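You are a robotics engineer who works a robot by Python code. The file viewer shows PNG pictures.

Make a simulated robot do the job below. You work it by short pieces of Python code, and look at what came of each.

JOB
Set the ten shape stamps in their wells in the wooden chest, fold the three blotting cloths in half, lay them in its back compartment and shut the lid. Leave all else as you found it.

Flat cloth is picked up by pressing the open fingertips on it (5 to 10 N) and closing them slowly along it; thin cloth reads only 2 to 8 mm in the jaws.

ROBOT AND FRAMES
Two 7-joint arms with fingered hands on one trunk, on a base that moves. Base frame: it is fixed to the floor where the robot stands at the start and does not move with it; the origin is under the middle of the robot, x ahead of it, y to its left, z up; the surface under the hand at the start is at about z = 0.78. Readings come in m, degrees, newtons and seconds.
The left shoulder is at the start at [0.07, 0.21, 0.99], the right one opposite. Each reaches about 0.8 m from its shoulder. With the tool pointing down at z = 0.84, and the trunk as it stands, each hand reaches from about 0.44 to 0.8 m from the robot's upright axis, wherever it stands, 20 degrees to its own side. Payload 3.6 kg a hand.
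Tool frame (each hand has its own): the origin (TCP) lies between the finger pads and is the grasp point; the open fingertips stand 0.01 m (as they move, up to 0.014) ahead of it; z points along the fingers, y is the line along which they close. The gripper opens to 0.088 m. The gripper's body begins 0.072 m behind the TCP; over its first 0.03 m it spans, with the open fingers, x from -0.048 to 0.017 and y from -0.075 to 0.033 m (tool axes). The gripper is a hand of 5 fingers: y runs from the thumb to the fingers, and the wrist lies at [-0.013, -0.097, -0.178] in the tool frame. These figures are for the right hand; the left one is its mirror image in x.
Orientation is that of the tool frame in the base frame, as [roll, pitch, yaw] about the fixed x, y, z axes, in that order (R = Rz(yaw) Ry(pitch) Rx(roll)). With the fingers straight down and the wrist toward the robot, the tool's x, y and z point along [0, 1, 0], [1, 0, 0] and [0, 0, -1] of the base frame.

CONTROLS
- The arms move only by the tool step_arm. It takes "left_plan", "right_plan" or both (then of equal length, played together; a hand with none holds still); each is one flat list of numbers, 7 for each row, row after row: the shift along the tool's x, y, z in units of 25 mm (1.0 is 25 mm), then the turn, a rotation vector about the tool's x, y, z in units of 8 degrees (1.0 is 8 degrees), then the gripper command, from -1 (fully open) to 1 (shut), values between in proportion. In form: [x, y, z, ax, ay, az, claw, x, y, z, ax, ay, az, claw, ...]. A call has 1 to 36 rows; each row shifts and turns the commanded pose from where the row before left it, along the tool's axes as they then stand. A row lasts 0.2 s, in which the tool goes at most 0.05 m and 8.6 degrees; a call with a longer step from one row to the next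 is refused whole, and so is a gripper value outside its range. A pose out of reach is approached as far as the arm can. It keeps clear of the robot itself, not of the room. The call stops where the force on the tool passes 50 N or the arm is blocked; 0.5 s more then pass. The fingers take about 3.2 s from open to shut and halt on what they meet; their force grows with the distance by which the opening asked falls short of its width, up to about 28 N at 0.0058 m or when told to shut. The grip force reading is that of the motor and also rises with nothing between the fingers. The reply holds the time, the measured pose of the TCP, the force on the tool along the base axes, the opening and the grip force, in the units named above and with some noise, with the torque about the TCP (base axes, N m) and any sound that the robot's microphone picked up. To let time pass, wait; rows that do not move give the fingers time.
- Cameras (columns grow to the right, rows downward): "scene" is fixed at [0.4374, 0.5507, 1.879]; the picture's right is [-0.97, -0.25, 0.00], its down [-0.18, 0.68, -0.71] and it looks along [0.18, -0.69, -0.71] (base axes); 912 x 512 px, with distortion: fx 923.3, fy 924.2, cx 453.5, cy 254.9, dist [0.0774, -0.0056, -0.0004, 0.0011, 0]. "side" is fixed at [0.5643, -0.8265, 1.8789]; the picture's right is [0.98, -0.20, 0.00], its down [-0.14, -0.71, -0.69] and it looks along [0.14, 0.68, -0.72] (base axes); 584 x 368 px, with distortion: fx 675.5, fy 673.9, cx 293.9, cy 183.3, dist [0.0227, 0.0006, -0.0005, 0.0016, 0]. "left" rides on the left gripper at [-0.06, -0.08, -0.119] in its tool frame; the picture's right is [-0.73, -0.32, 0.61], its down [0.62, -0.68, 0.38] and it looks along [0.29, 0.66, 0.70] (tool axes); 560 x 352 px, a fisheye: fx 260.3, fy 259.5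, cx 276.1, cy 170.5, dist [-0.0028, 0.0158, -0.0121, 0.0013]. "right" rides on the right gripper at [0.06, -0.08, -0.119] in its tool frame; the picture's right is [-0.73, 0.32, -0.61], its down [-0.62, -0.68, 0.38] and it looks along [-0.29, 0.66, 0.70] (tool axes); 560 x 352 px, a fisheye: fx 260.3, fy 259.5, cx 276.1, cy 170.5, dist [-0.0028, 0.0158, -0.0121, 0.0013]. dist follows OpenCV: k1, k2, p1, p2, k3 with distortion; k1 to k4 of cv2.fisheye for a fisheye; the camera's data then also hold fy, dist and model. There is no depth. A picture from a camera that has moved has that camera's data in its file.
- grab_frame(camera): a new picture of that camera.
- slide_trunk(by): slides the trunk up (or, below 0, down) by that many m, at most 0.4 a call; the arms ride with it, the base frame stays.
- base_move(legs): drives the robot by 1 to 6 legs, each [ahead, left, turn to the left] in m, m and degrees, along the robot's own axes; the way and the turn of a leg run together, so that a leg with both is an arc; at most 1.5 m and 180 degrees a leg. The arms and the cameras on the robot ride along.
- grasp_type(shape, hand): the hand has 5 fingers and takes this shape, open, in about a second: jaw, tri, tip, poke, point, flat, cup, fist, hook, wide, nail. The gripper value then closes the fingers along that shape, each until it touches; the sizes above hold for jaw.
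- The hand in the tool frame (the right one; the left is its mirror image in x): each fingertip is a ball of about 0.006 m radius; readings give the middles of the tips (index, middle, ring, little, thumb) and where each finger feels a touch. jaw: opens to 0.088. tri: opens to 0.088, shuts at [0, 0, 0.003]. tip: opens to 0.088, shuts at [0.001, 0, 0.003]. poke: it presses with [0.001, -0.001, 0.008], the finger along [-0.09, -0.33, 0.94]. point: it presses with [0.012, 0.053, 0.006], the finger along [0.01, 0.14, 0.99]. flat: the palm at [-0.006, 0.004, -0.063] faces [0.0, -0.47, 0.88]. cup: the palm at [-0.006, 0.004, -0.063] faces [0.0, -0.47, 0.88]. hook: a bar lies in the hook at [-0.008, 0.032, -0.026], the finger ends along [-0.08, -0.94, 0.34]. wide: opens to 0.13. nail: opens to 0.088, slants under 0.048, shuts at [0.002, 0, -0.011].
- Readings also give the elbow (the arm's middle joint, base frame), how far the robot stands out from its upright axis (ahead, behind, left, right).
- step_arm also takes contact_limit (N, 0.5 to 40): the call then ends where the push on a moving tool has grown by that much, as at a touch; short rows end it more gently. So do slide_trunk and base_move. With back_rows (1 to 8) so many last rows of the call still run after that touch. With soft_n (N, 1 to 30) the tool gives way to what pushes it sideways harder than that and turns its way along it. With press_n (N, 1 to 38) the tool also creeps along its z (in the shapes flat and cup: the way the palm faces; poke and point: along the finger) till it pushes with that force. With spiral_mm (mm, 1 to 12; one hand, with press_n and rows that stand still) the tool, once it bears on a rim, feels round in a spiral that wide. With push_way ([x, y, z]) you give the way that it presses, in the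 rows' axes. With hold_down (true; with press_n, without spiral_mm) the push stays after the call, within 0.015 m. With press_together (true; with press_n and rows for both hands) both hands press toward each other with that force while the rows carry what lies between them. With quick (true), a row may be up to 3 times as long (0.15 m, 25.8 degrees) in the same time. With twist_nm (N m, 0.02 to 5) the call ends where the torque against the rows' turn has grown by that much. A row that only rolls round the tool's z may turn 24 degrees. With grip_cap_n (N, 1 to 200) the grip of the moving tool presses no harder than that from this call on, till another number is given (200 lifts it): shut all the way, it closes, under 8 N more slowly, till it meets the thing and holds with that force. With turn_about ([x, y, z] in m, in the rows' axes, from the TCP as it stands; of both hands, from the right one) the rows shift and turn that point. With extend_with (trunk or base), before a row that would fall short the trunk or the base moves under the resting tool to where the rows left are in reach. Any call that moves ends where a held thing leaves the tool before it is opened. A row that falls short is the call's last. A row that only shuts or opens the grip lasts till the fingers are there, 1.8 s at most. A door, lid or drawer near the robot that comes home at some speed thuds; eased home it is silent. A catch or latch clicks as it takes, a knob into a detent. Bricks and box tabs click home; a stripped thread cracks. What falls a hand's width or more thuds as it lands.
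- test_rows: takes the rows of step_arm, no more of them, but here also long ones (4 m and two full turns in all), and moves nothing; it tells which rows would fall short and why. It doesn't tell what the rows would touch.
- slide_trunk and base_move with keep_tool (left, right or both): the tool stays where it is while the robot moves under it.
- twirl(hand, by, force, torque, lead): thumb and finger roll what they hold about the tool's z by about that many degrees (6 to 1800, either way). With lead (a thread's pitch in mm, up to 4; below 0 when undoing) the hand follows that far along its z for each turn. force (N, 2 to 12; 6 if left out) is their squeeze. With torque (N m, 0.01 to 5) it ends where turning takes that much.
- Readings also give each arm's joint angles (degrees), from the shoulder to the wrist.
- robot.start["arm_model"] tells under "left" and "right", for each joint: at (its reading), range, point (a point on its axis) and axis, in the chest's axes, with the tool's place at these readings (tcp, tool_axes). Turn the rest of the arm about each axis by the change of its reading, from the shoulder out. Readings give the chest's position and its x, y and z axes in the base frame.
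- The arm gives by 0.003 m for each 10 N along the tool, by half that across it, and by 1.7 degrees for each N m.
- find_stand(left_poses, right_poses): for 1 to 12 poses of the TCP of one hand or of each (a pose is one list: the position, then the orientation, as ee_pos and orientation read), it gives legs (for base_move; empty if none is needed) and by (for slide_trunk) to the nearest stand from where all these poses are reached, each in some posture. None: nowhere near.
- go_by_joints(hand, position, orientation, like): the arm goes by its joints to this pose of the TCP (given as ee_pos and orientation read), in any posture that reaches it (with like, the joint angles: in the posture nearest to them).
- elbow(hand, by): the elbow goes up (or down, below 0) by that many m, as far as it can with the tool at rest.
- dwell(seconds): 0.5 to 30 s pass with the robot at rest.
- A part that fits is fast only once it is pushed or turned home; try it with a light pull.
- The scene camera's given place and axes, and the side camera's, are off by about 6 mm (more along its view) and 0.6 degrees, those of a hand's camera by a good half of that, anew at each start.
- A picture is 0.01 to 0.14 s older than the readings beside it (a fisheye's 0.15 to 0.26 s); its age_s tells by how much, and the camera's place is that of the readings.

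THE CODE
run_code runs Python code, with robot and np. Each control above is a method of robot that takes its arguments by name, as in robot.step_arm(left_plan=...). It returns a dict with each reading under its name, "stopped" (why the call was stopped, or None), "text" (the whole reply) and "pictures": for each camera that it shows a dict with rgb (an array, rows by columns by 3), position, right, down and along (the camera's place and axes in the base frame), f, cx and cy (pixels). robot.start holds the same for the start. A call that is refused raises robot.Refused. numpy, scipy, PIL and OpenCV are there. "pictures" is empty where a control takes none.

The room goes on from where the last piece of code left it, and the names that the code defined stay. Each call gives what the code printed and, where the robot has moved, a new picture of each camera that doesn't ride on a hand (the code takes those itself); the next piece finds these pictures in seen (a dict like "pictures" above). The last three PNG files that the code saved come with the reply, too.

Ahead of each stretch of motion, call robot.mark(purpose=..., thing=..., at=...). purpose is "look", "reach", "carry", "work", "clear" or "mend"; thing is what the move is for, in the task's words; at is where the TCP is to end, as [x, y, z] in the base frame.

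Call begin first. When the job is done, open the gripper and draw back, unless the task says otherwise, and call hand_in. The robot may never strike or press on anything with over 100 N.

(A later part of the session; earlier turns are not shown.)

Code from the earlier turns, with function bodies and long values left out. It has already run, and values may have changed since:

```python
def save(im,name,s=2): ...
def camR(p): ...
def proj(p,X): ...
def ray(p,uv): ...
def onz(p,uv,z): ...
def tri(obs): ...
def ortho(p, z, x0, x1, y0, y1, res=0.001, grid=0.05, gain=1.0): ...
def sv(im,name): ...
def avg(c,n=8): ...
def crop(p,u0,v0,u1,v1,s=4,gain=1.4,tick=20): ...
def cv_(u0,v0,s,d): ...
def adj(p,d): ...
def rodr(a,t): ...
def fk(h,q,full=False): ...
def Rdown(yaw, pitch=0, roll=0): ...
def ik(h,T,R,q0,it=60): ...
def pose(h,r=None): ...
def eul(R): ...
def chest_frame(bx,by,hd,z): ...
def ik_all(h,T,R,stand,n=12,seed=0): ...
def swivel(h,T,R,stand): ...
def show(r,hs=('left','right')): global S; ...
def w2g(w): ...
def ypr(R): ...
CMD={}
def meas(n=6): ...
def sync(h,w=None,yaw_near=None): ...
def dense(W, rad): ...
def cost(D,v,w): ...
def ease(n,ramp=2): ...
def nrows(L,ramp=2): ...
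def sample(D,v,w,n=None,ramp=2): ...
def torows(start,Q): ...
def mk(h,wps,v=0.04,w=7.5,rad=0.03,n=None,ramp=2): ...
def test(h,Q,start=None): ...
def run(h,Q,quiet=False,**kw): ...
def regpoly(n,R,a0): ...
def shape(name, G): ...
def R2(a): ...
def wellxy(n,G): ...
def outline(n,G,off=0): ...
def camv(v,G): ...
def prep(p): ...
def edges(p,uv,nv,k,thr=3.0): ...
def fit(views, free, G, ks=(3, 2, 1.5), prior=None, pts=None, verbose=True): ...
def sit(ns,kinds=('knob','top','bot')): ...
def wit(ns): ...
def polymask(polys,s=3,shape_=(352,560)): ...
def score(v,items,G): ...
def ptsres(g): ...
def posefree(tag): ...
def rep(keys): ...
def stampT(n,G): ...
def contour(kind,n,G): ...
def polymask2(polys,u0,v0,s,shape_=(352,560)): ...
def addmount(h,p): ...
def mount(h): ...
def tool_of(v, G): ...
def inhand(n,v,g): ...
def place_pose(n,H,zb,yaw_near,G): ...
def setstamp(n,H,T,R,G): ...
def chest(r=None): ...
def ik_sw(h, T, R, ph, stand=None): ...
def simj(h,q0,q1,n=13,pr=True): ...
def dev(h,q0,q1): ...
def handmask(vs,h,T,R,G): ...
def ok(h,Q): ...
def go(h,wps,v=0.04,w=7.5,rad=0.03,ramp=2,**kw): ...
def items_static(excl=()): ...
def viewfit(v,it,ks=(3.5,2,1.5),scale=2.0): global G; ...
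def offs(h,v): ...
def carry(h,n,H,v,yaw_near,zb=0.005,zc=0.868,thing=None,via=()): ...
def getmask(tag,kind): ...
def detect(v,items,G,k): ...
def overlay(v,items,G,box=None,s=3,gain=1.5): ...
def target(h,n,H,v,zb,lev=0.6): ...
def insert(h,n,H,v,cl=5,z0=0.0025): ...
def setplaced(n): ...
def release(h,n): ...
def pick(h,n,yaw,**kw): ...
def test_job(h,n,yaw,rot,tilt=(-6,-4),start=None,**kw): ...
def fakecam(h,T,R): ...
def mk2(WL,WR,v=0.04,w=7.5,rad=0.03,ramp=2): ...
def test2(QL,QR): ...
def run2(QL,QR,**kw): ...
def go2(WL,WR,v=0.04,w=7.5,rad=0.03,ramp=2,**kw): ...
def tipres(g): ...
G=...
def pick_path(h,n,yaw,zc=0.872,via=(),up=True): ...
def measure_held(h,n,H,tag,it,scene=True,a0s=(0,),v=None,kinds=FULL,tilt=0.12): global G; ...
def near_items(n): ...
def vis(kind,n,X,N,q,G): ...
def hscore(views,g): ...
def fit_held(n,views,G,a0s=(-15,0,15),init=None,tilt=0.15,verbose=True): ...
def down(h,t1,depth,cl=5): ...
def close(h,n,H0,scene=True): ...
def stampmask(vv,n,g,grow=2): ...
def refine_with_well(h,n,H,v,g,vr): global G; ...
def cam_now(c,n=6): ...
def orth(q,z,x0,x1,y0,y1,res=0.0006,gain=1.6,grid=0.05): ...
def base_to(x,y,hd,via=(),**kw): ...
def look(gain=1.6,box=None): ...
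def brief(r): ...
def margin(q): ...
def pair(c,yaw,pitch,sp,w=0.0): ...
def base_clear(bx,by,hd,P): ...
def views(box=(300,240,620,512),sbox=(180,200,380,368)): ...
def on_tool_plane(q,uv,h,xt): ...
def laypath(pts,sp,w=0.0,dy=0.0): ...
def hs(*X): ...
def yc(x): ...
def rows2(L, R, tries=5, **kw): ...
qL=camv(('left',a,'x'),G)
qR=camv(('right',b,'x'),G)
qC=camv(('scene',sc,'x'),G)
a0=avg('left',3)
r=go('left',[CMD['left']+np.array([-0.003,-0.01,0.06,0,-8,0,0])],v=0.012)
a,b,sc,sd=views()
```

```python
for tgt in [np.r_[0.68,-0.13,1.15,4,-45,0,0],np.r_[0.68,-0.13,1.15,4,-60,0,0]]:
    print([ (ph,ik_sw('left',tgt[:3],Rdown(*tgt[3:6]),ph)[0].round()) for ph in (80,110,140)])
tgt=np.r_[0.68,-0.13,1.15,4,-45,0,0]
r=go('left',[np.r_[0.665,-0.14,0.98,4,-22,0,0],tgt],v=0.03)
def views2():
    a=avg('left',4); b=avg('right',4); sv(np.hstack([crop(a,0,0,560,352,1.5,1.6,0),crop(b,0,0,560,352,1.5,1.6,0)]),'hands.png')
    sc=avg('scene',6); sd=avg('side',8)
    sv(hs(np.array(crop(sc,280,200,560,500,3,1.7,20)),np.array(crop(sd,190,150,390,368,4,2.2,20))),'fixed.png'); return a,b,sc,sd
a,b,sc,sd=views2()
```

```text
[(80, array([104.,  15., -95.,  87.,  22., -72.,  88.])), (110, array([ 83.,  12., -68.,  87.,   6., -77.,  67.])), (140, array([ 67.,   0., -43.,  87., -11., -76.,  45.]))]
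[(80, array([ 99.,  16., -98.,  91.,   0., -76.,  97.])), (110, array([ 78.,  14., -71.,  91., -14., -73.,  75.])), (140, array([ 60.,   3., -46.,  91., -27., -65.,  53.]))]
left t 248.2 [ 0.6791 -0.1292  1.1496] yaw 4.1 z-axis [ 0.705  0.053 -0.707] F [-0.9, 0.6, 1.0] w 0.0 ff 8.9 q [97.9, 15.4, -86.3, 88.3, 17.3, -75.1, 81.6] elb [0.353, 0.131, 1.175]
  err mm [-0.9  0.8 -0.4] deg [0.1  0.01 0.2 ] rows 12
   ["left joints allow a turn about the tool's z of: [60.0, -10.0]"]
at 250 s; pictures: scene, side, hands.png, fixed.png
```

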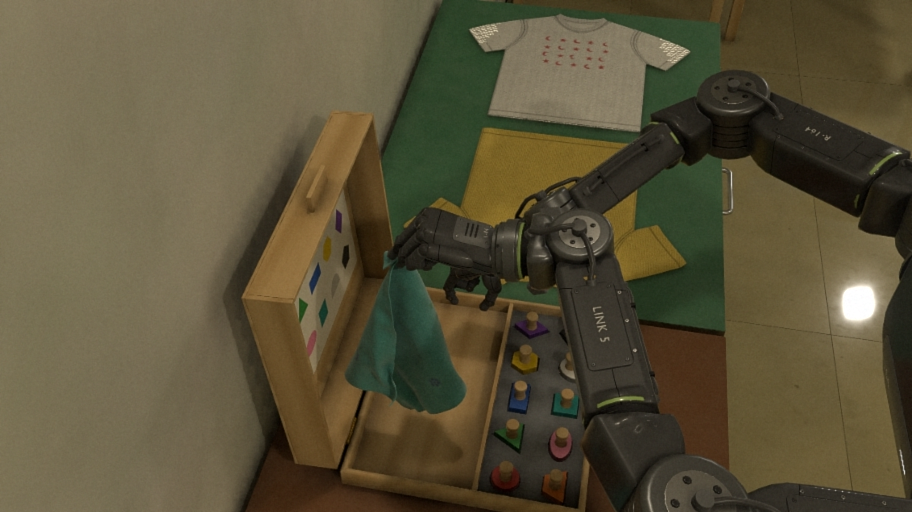

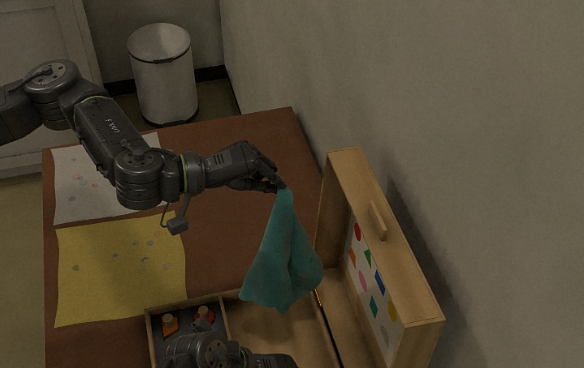

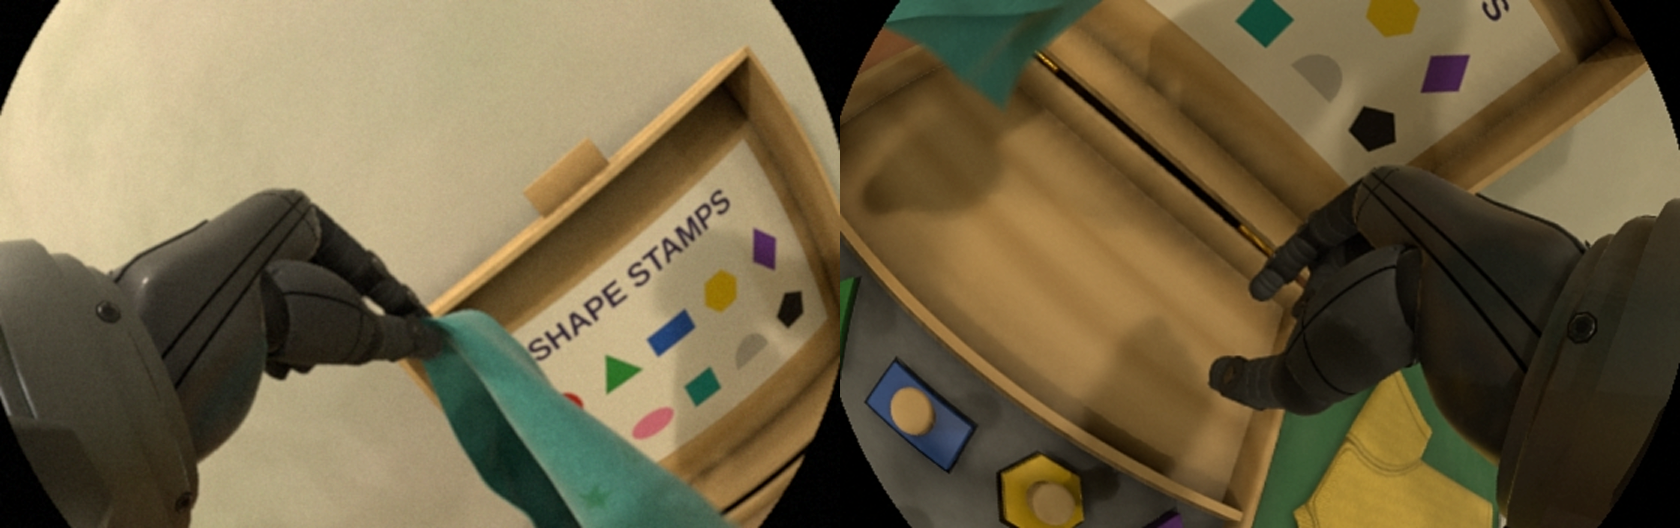

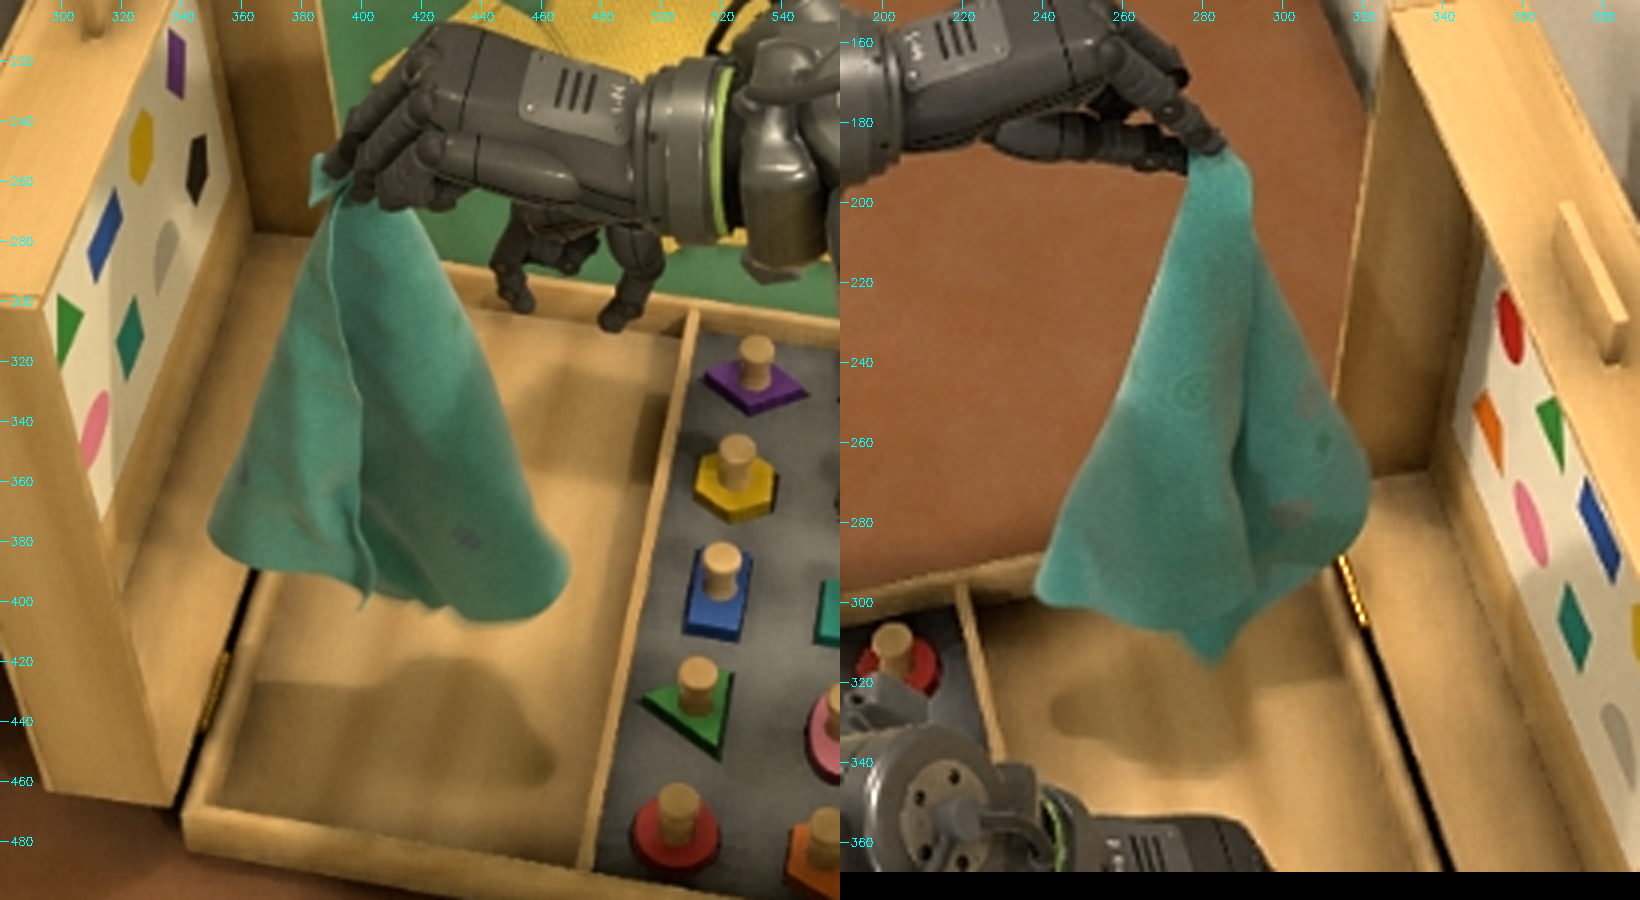

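```python
sd=avg('side',30); sc=avg('scene',12); b=avg('right',6)
qR=camv(('right',b,'x'),G); qS=camv(('side',sd,'x'),G); qC=camv(('scene',sc,'x'),G)
A=np.array(crop(sd,230,230,330,325,9,2.8,10)).astype(float)
A=np.clip((A-A.mean((0,1)))*2.2+128,0,255).astype(np.uint8)
sv(hs(A,np.array(crop(b,20,0,190,90,4.5,2.4,10))),'z1.png')
T,_=pose('left')
print('lowest',tri([(qS,(283,315.5)),(qR,((1004-840)/1.5,107/1.5))]))
for uv in [(292,300),(293,303),(290,290)]:
    d=ray(qS,uv)[0]; o=np.array(qS['position'])
    for y in(-0.12,-0.14,-0.16,-0.18):
        P=o+d*(y-o[1])/d[1]; print(uv,P.round(3),np.linalg.norm(P-T).round(3))
```

```text
lowest (array([ 0.6802, -0.1571,  0.8406]), [0.002, 0.002])
(292, 300) [ 0.704 -0.12   0.833] 0.318
(292, 300) [ 0.7   -0.14   0.863] 0.288
(292, 300) [ 0.696 -0.16   0.893] 0.259
(292, 300) [ 0.692 -0.18   0.922] 0.233
(293, 303) [ 0.706 -0.12   0.823] 0.328
(293, 303) [ 0.702 -0.14   0.853] 0.298
(293, 303) [ 0.698 -0.16   0.883] 0.269
(293, 303) [ 0.694 -0.18   0.913] 0.242
(290, 290) [ 0.7   -0.12   0.866] 0.285
(290, 290) [ 0.696 -0.14   0.895] 0.256
(290, 290) [ 0.692 -0.16   0.924] 0.228
(290, 290) [ 0.688 -0.18   0.952] 0.204
at 252 s; pictures: z1.png
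```

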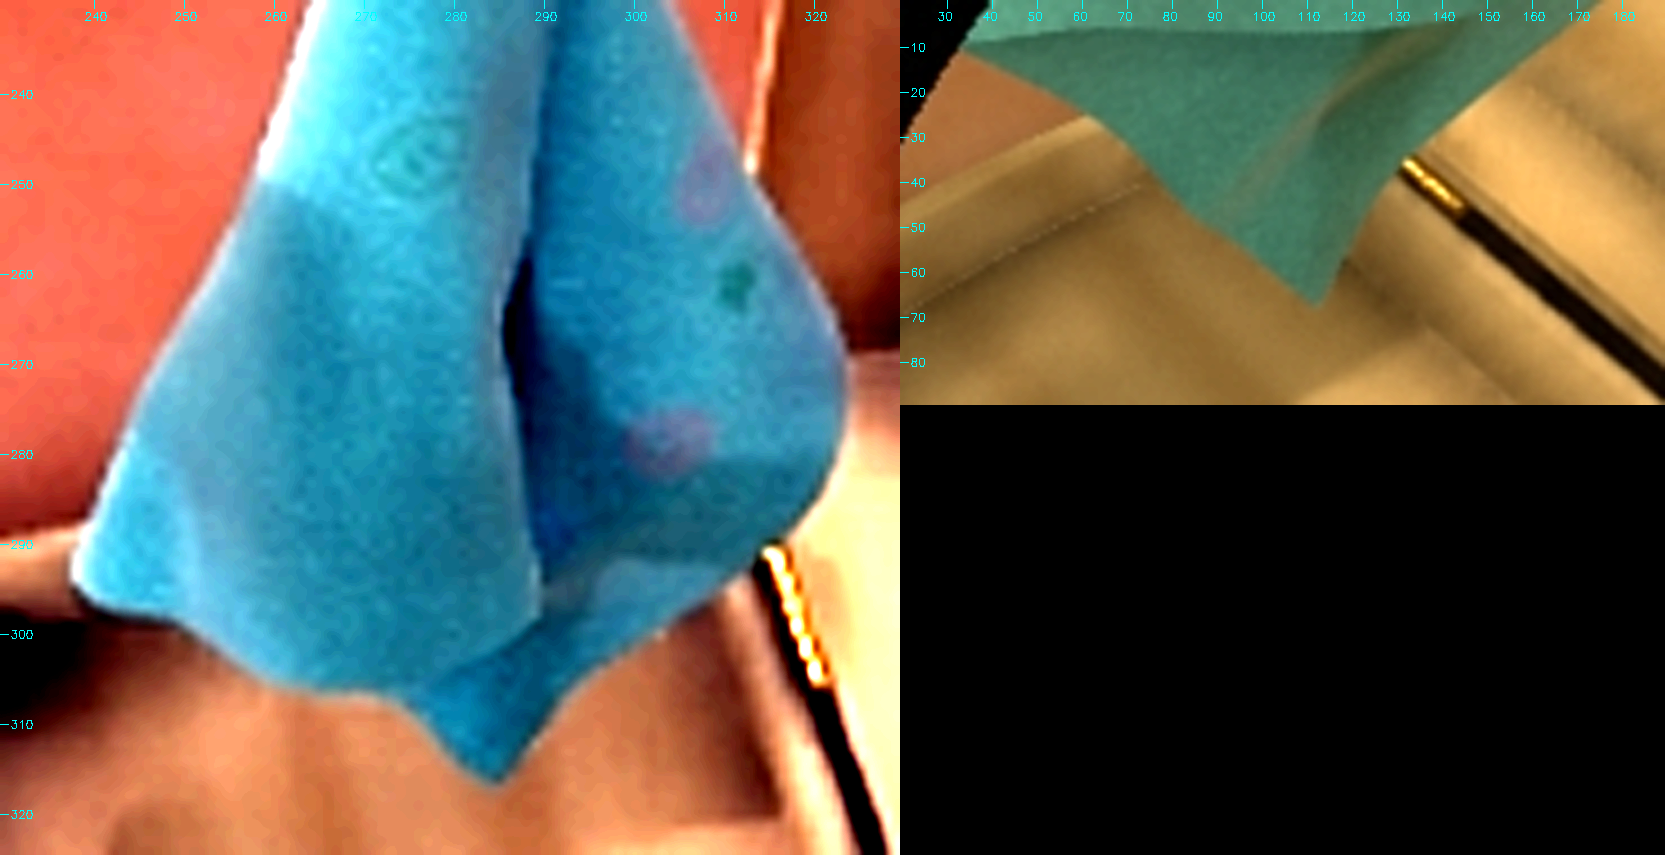

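```python
def best(h,q,phs=(60,80,100,120,140,160)):
    out=[]
    for ph in phs:
        s=ik_sw(h,q[:3],Rdown(*q[3:6]),ph)
        if s: out.append((int(margin(s[0])),ph,s[0].round().astype(int).tolist()))
    return sorted(out,reverse=True)[:2]
for yaw in (-30,-50,-70,-90):
    print('L',yaw,best('left',np.r_[0.60,-0.10,1.19,yaw,-45,0]))
for roll in (-75,75): print(roll,Rdown(0,0,roll).round(2).T)
for yaw in (0,-20,-40):
  for roll in (60,80):
    for sg in (1,-1):
      R=Rdown(yaw,0,sg*roll)
      if R[1,2]>0: print('R',yaw,sg*roll,R[:,2].round(2),best('right',np.r_[0.57,-0.14,0.965,yaw,0,sg*roll]))
```

```text
L -30 [(36, 100, [94, 40, -73, 108, 42, -44, 54]), (36, 80, [114, 41, -99, 108, 37, -33, 75])]
L -50 [(47, 100, [95, 42, -75, 97, 91, -25, 5]), (44, 80, [114, 42, -102, 97, 114, -10, -6])]
L -70 [(31, 120, [82, 32, -54, 78, 121, -49, -39]), (19, 140, [73, 23, -34, 78, 103, -61, -33])]
L -90 [(6, 120, [89, 21, -58, 50, 141, -75, -63]), (2, 100, [98, 24, -79, 50, 162, -71, -71])]
-75 [[ 0.    0.26 -0.97]
 [ 1.    0.    0.  ]
 [ 0.   -0.97 -0.26]]
75 [[ 0.    0.26  0.97]
 [ 1.    0.    0.  ]
 [ 0.    0.97 -0.26]]
R 0 60 [ 0.    0.87 -0.5 ] [(36, 120, [48, 39, -52, 107, 50, -40, 83]), (36, 100, [67, 46, -77, 107, 45, -28, 102])]
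R 0 80 [ 0.    0.98 -0.17] [(40, 140, [28, 28, -31, 104, 64, -32, 62]), (40, 120, [40, 40, -51, 104, 59, -18, 80])]
R -20 60 [ 0.3   0.81 -0.5 ] [(27, 100, [68, 43, -81, 117, 15, -52, 139]), (24, 120, [48, 37, -57, 117, 17, -57, 118])]
R -20 80 [ 0.34  0.93 -0.17] [(28, 120, [39, 39, -57, 114, -6, -37, 143]), (14, 60, [101, 35, -132, 114, -27, -54, -146])]
R -40 60 [ 0.56  0.66 -0.5 ] [(3, 160, [25, 7, -34, 118, -13, -77, 102]), (1, 60, [107, 24, -126, 118, 18, -72, -170])]
R -40 80 [ 0.63  0.75 -0.17] [(26, 160, [17, 11, -34, 117, -23, -53, 121]), (21, 140, [28, 24, -49, 117, -24, -60, 140])]
at 252 s; pictures: none, as the robot has not moved
```

```python
sync('right',0.03)
r=go2([np.r_[0.60,-0.10,1.19,-55,-45,0,0]],[np.r_[0.625,-0.31,0.94,2,-2,25,0.035],np.r_[0.575,-0.25,0.975,0,0,72,0.04]],v=0.025,w=6)
r=robot.dwell(seconds=1.0); show(r)
a,b,sc,sd=views2()
```

```text
left t 255.3 [ 0.5984 -0.0984  1.1891] yaw -54.9 z-axis [ 0.407 -0.58  -0.706] F [-0.5, 1.1, 1.5] w 0.0 ff 9.5 q [136.3, 31.8, -137.2, 93.7, 61.6, 20.7, 62.7] elb [0.25, 0.216, 1.314]
right t 255.3 [ 0.575  -0.2504  0.9751] yaw -0.1 z-axis [ 0.002  0.952 -0.306] F [0.1, -2.4, 0.3] w 0.0392 ff 0.1 q [61.0, 62.1, -74.0, 104.9, 111.0, -9.8, 41.4] elb [0.252, -0.609, 1.058]
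  err left [-1.6  1.6 -0.9] [-0.1 -0.1  0.1]
  err right [ 0.  -0.4  0.1] [ 0.2 -0.1 -0.1]
  rows 15 ["left joints allow a turn about the tool's z of: [70.0, -170.0]", "right joints allow a turn about the tool's z of: [0.0, 0.0]"]
left t 256.3 [ 0.5985 -0.0985  1.1889] yaw -54.9 z-axis [ 0.405 -0.581 -0.706] F [-0.3, 1.3, 1.7] w 0.0 ff 8.8 q [136.3, 31.8, -137.1, 93.7, 61.6, 20.6, 62.7] elb [0.25, 0.216, 1.313]
right t 256.3 [ 0.575  -0.2503  0.9749] yaw -0.1 z-axis [ 0.002  0.952 -0.306] F [-0.2, -2.5, 0.5] w 0.0392 ff 0.1 q [60.9, 62.1, -73.9, 104.9, 111.1, -9.8, 41.3] elb [0.252, -0.609, 1.058]
at 258 s; pictures: scene, side, hands.png, fixed.png
```

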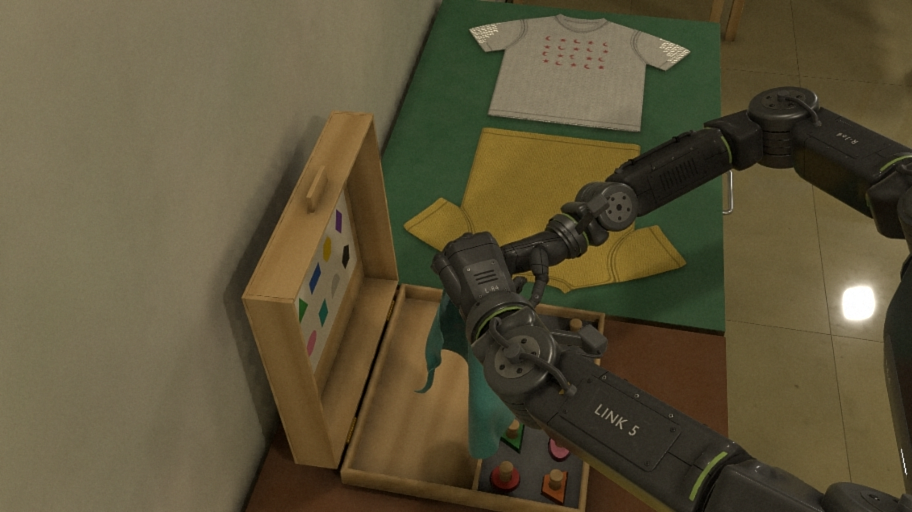

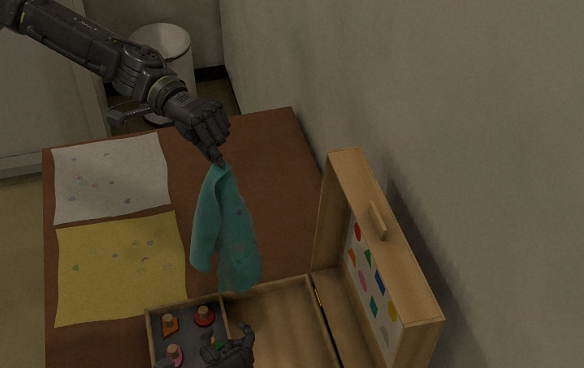

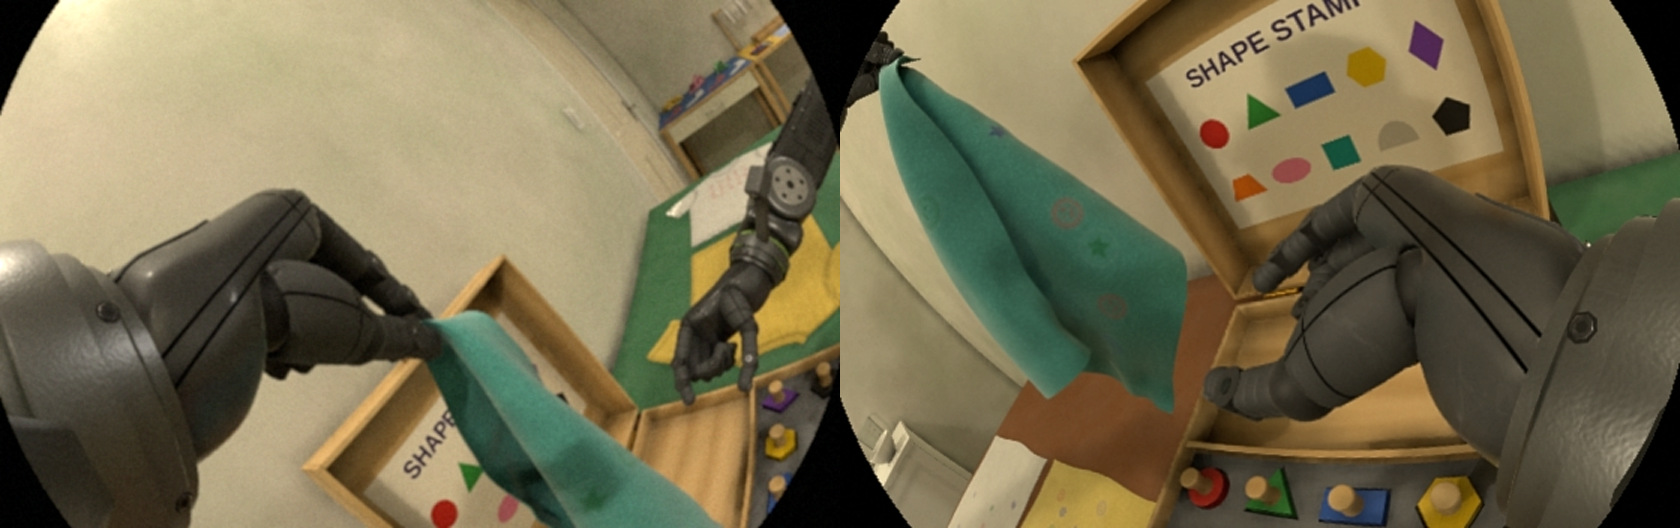

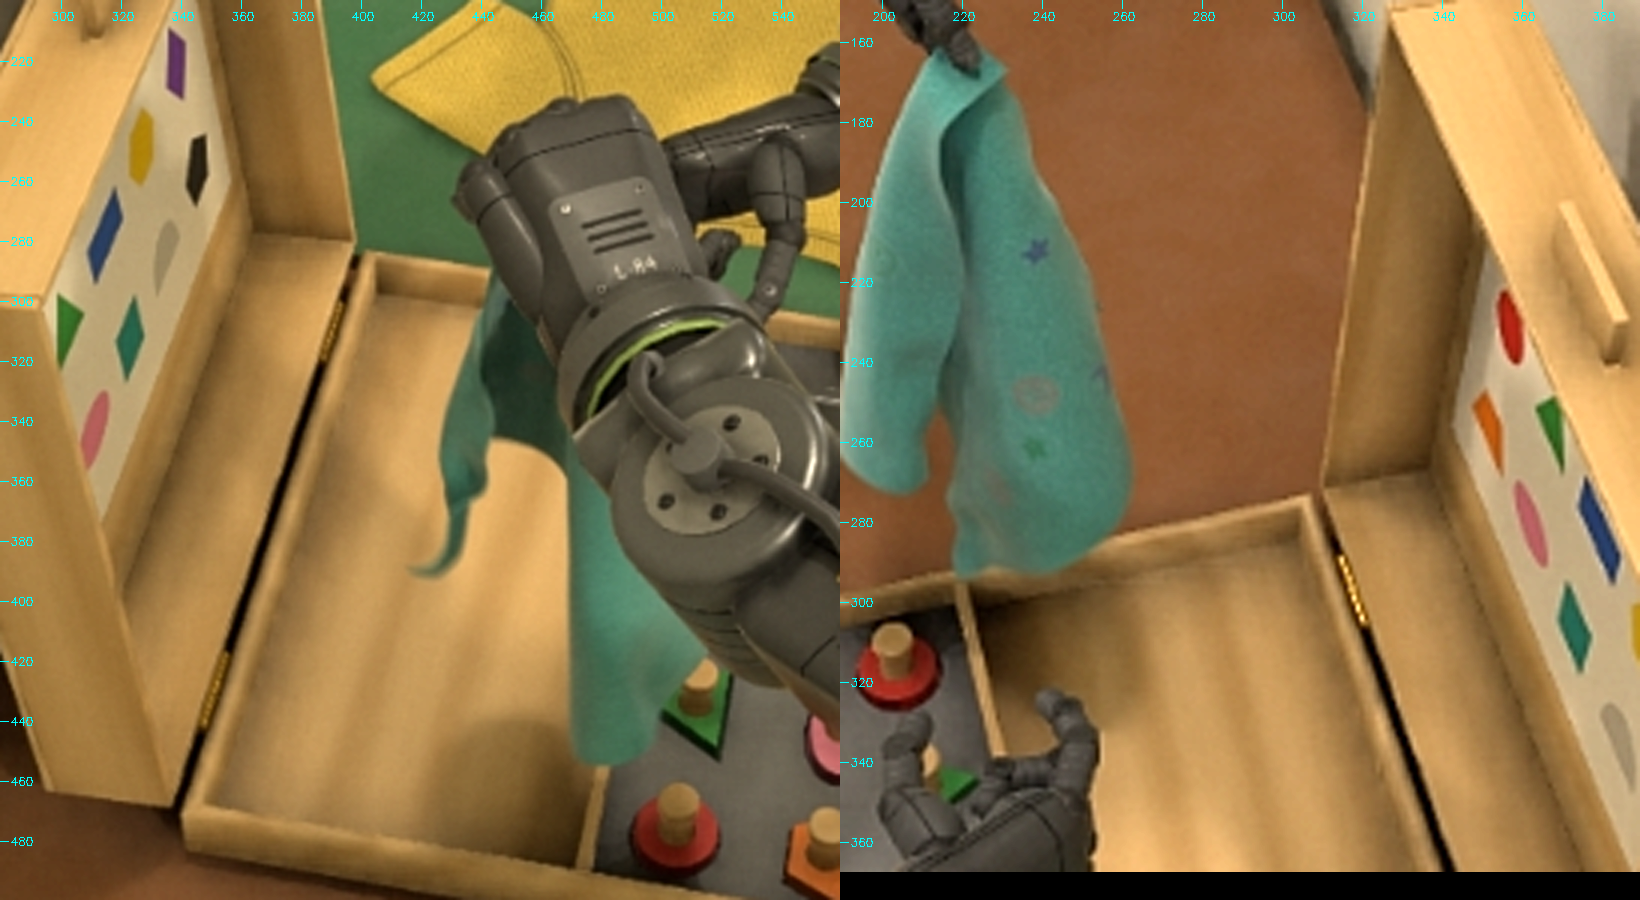

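```python
sd=avg('side',24); b=avg('right',8); sc=avg('scene',8)
qR=camv(('right',b,'x'),G); qS=camv(('side',sd,'x'),G); qC=camv(('scene',sc,'x'),G)
A=np.array(crop(sd,180,210,270,300,9,2.8,10)); B=np.array(crop(b,95,170,230,285,6.5,2.2,10))
sv(hs(A,B),'z1.png')
```

```text
at 260 s; pictures: z1.png
```

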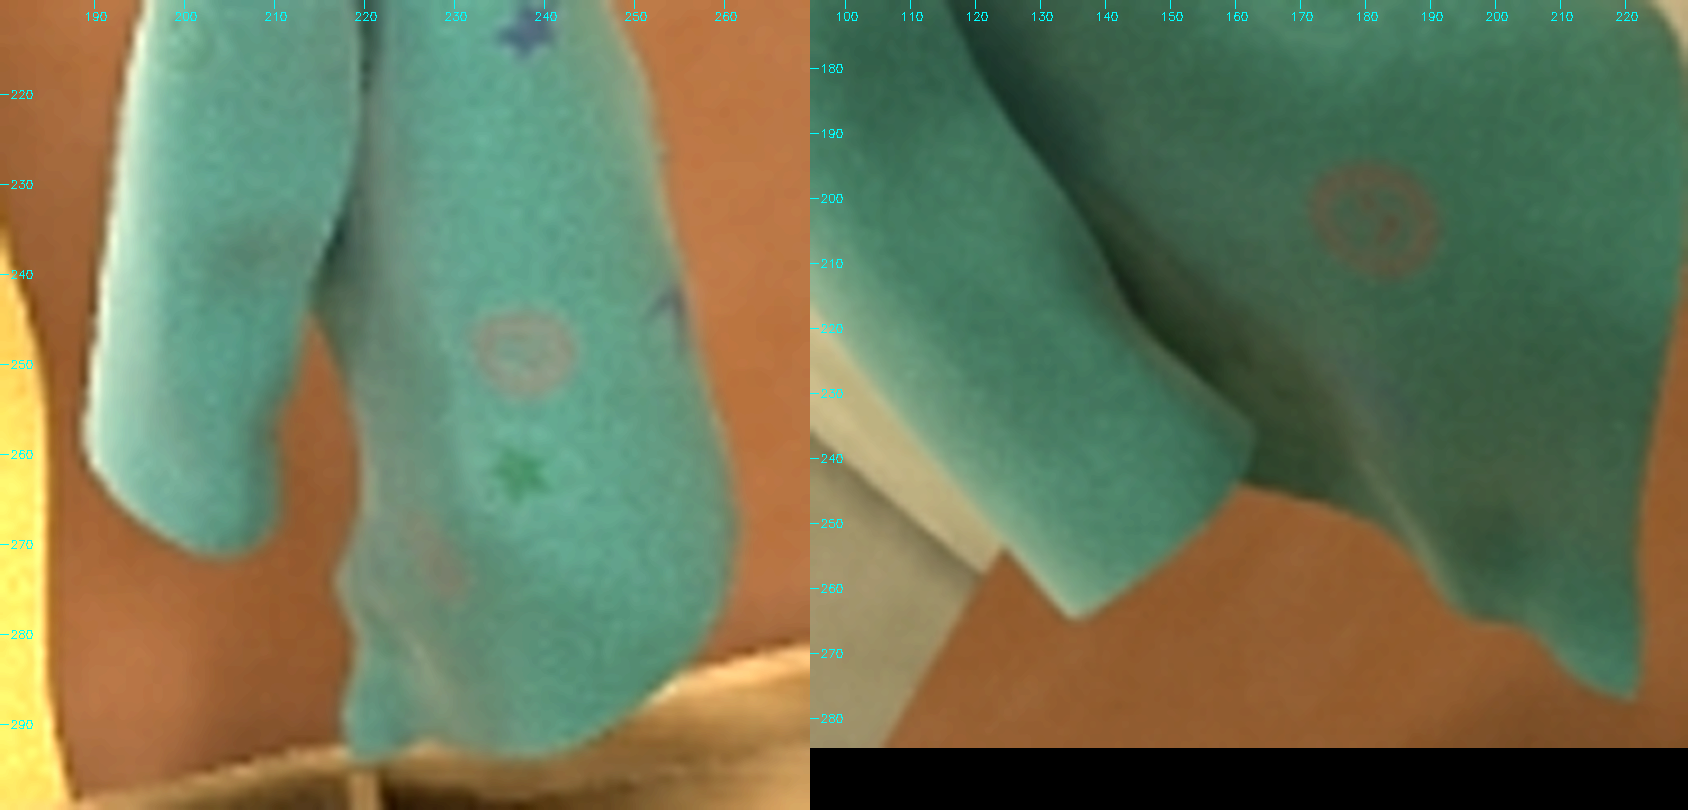

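```python
def poly(P,n=60):
    P=np.array(P,float); s=np.r_[0,np.cumsum(np.linalg.norm(np.diff(P,axis=0),axis=1))]; u=np.linspace(0,s[-1],n)
    return np.c_[np.interp(u,s,P[:,0]),np.interp(u,s,P[:,1])]
def match(q1,pts,q2,curve):
    C=poly(curve,120)
    for p in pts:
        res=[tri([(q1,p),(q2,c)]) for c in C]; e=np.array([x[1][0] for x in res])
        idx=[i for i in range(len(e)) if e[i]<=e[max(i-3,0):i+4].min() and e[i]<0.003]
        print(p,[(C[i].round(0).tolist(),res[i][0].round(3).tolist(),e[i]) for i in idx][:4])
edgeS=[(219.5,212),(219,228),(216,237),(213,247),(210.5,256),(210.5,264),(208.5,269.5),(204,272),(197,269),(191,263.5),(188.8,259),(190,245)]
match(qR,[(118,174),(132,198),(143,216),(152,226),(163,237),(160,245),(152,253),(143,260),(135,265)],qS,edgeS)
print('smiley',tri([(qS,(238,248.5)),(qR,(181.5,203.5))])); print('low',tri([(qS,(220,294)),(qR,(221,277))]))
```

```text
(118, 174) [([219.0, 229.0], [0.587, -0.096, 1.035], np.float64(0.0009)), ([219.0, 229.0], [0.587, -0.097, 1.036], np.float64(0.0009)), ([218.0, 230.0], [0.586, -0.099, 1.036], np.float64(0.0009)), ([217.0, 233.0], [0.583, -0.106, 1.037], np.float64(0.0008))]
(132, 198) [([219.0, 229.0], [0.588, -0.07, 1.003], np.float64(0.0017)), ([217.0, 233.0], [0.585, -0.078, 1.005], np.float64(0.0016)), ([217.0, 233.0], [0.585, -0.08, 1.006], np.float64(0.0016)), ([210.0, 257.0], [0.566, -0.138, 1.019], np.float64(0.0))]
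(143, 216) [([218.0, 230.0], [0.589, -0.047, 0.974], np.float64(0.0023)), ([210.0, 259.0], [0.566, -0.125, 0.998], np.float64(0.0)), ([210.0, 266.0], [0.562, -0.143, 1.003], np.float64(0.0014)), ([209.0, 267.0], [0.561, -0.145, 1.003], np.float64(0.0014))]
(152, 226) [([210.0, 263.0], [0.565, -0.124, 0.985], np.float64(0.0001)), ([210.0, 266.0], [0.563, -0.132, 0.988], np.float64(0.0002)), ([209.0, 267.0], [0.562, -0.134, 0.988], np.float64(0.0002)), ([209.0, 268.0], [0.562, -0.136, 0.989], np.float64(0.0002))]
(163, 237) [([209.0, 268.0], [0.563, -0.123, 0.97], np.float64(0.0016)), ([209.0, 269.0], [0.562, -0.125, 0.971], np.float64(0.0016)), ([209.0, 269.0], [0.562, -0.127, 0.972], np.float64(0.0016))]
(160, 245) [([217.0, 235.0], [0.586, -0.009, 0.917], np.float64(0.0021)), ([210.0, 258.0], [0.566, -0.087, 0.951], np.float64(0.0001)), ([210.0, 266.0], [0.562, -0.111, 0.961], np.float64(0.0016)), ([209.0, 267.0], [0.561, -0.113, 0.962], np.float64(0.0016))]
(152, 253) [([220.0, 212.0], [0.595, 0.085, 0.878], np.float64(0.0026)), ([200.0, 270.0], [0.546, -0.123, 0.97], np.float64(0.0))]
(143, 260) [([194.0, 266.0], [0.537, -0.113, 0.969], np.float64(0.0003)), ([194.0, 266.0], [0.537, -0.111, 0.969], np.float64(0.0003))]
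(135, 265) [([189.0, 260.0], [0.531, -0.095, 0.966], np.float64(0.0001))]
smiley (array([ 0.6188, -0.0838,  0.9582]), [0.0041, 0.0041])
low (array([ 0.5743, -0.1119,  0.8771]), [0.0001, 0.0001])
at 260 s; pictures: none, as the robot has not moved
```

```python
qR1=qR; b1=b
r=go('right',[np.r_[0.555,-0.165,0.982,0,0,76,0.036]],v=0.02)
b=avg('right',6); sd=avg('side',16)
qR=camv(('right',b,'x'),G); qS=camv(('side',sd,'x'),G)
sv(hs(np.array(crop(b,120,120,340,320,4.5,2.2,10)),np.array(crop(sd,180,225,270,315,9,2.8,10))),'z1.png')
print(proj(qR,np.array([[0.563,-0.123,0.97],[0.546,-0.123,0.97],[0.531,-0.095,0.966]])))
```

```text
right t 261.9 [ 0.5548 -0.1653  0.9819] yaw 0.2 z-axis [-0.004  0.97  -0.244] F [-0.6, -2.6, 1.0] w 0.0367 ff 0.2 q [95.9, 49.9, -119.9, 110.3, 125.9, 18.0, 43.8] elb [0.316, -0.565, 1.141]
  err mm [-0.2 -0.3 -0.1] deg [-0.1   0.19  0.18] rows 7
   ["right joints allow a turn about the tool's z of: [140.0, -110.0]"]
[[241.8999 224.7964]
 [232.4    243.8757]
 [204.4302 263.0222]]
at 262 s; pictures: scene, side, z1.png
```

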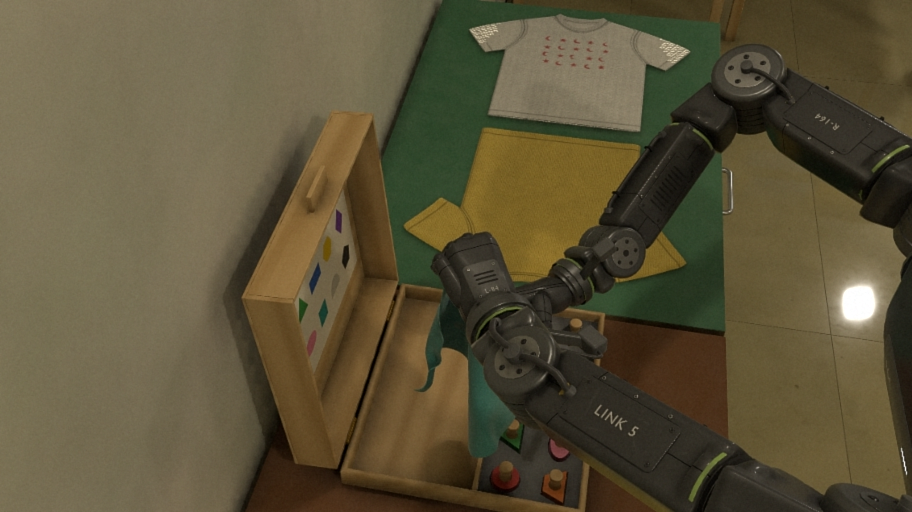

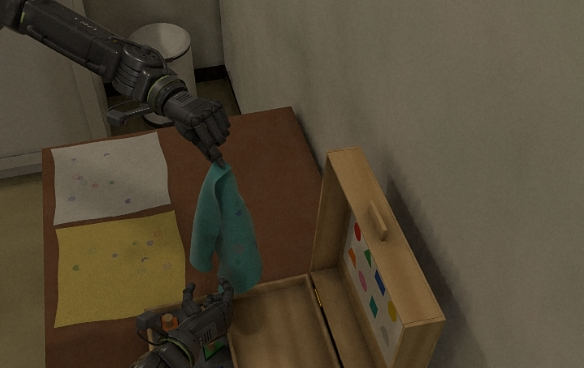

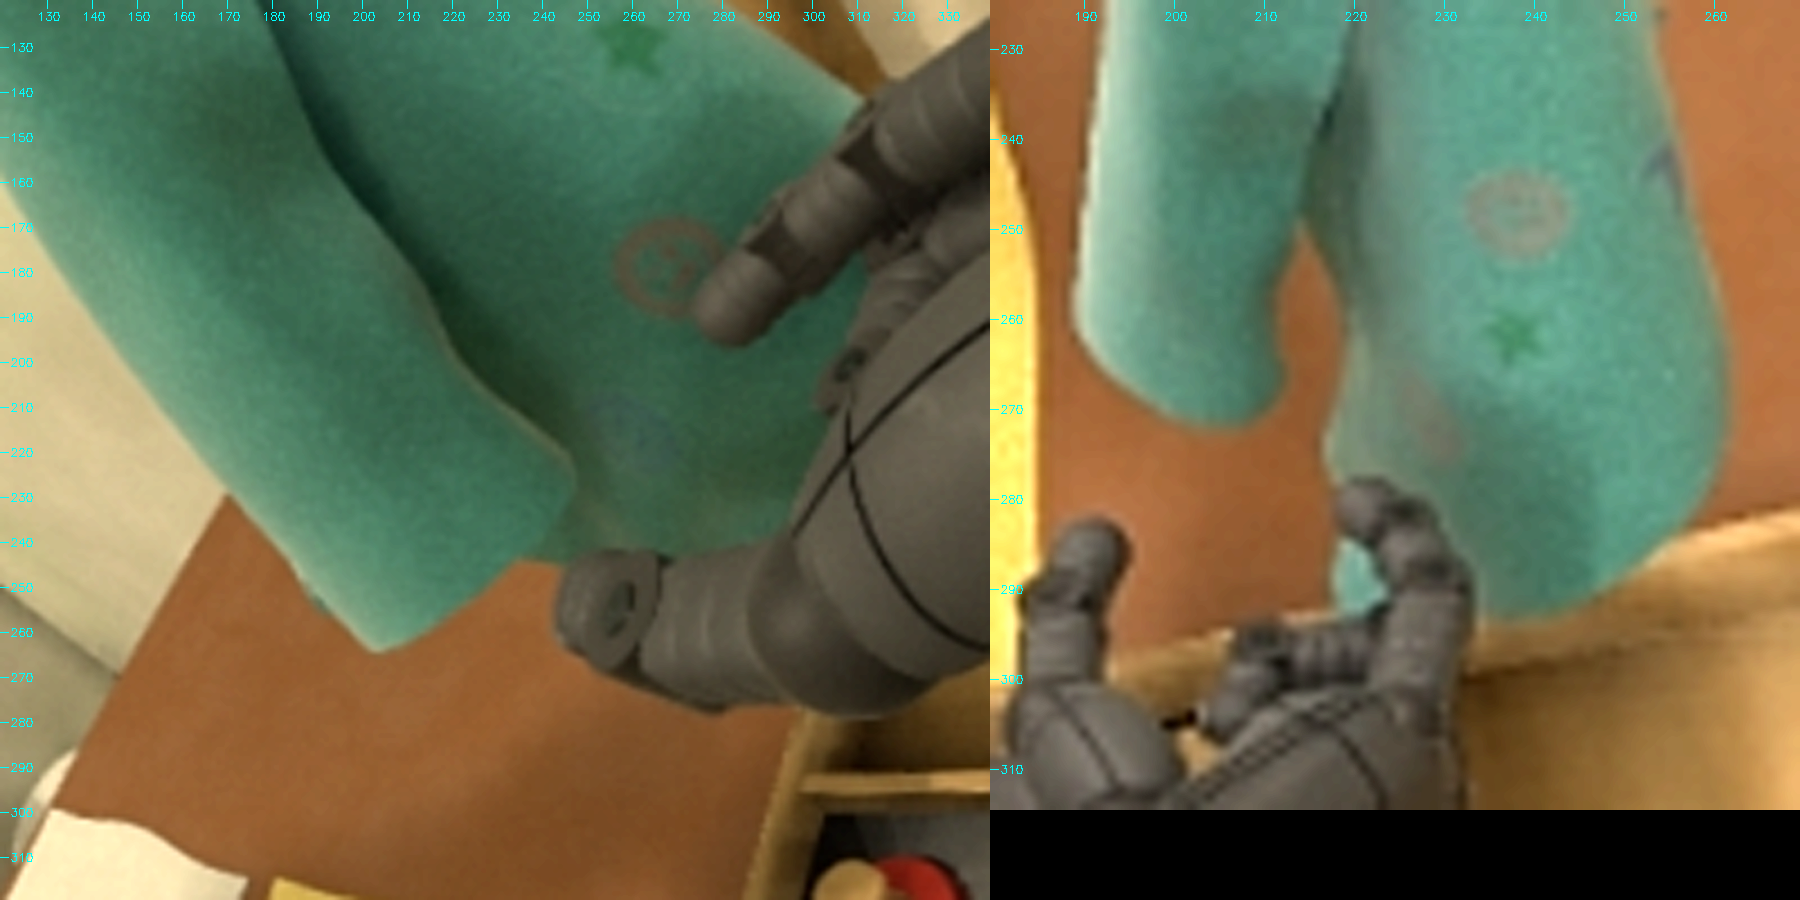

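```python
print(tri([(qR1,(163,237)),(qR,(247.5,226)),(qS,(211.5,266))]))
r=go('right',[np.r_[0.557,-0.115,0.981,0,0,76,0.036]],v=0.012)
b0=avg('right',2)
r=robot.step_arm(right_plan=[0,0,0,0,0,0,1]*2); show(r,('right',)); brief(r); CMD['right'][6]=0
b=avg('right',4); sd=avg('side',12)
sv(hs(np.array(crop(b0,150,120,350,300,3.5,2.2,0)),np.array(crop(b,150,120,350,300,3.5,2.2,0)),np.array(crop(sd,180,225,260,305,7,2.8,10))),'z1.png')
```

```text
(array([ 0.5667, -0.1176,  0.9653]), [0.0014, 0.0036, 0.0023])
right t 263.7 [ 0.557  -0.1149  0.9814] yaw 0.2 z-axis [-0.004  0.97  -0.244] F [-1.0, -3.4, 0.9] w 0.0367 ff 0.0 q [98.4, 40.0, -123.2, 108.3, 136.5, 24.4, 38.8] elb [0.346, -0.523, 1.154]
  err mm [0.  0.1 0.4] deg [-0.1   0.19  0.18] rows 7
   ["right joints allow a turn about the tool's z of: [140.0, -110.0]"]
right t 266.6 [ 0.557  -0.1142  0.9807] yaw 0.2 z-axis [-0.004  0.97  -0.244] F [-0.5, -2.8, 1.3] w 0.0 ff 8.8 q [98.2, 39.8, -123.2, 108.2, 136.5, 24.5, 38.8] elb [0.347, -0.522, 1.154]
left_ft_force: [-0.4, 0.8, 1.5]
left_mean force: [-0.46, 1.2, 1.42]
left_wrist_torque: [0.13, 0.1, 0.05]
left_finger_force: 8.8
left_fingertips: [[-0.0019, 0.0068, 0.0051], [0.007, -0.0014, -0.0487], [0.021, -0.0041, -0.0552], [0.031, -0.0046, -0.059], [-0.0006, -0.004, 0.0039]]
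right_ft_force: [-0.5, -2.8, 1.3]
right_mean force: [-0.57, -2.69, 1.18]
right_wrist_torque: [-0.1, -0.04, 0.22]
right_finger_force: 8.8
right_fingertips: [[0.0029, 0.0052, 0.0048], [-0.0077, -0.0029, -0.0469], [-0.0212, -0.0064, -0.0526], [-0.0305, -0.0069, -0.0574], [0.0, -0.0043, 0.004]]
at 267 s; pictures: scene, side, z1.png
```

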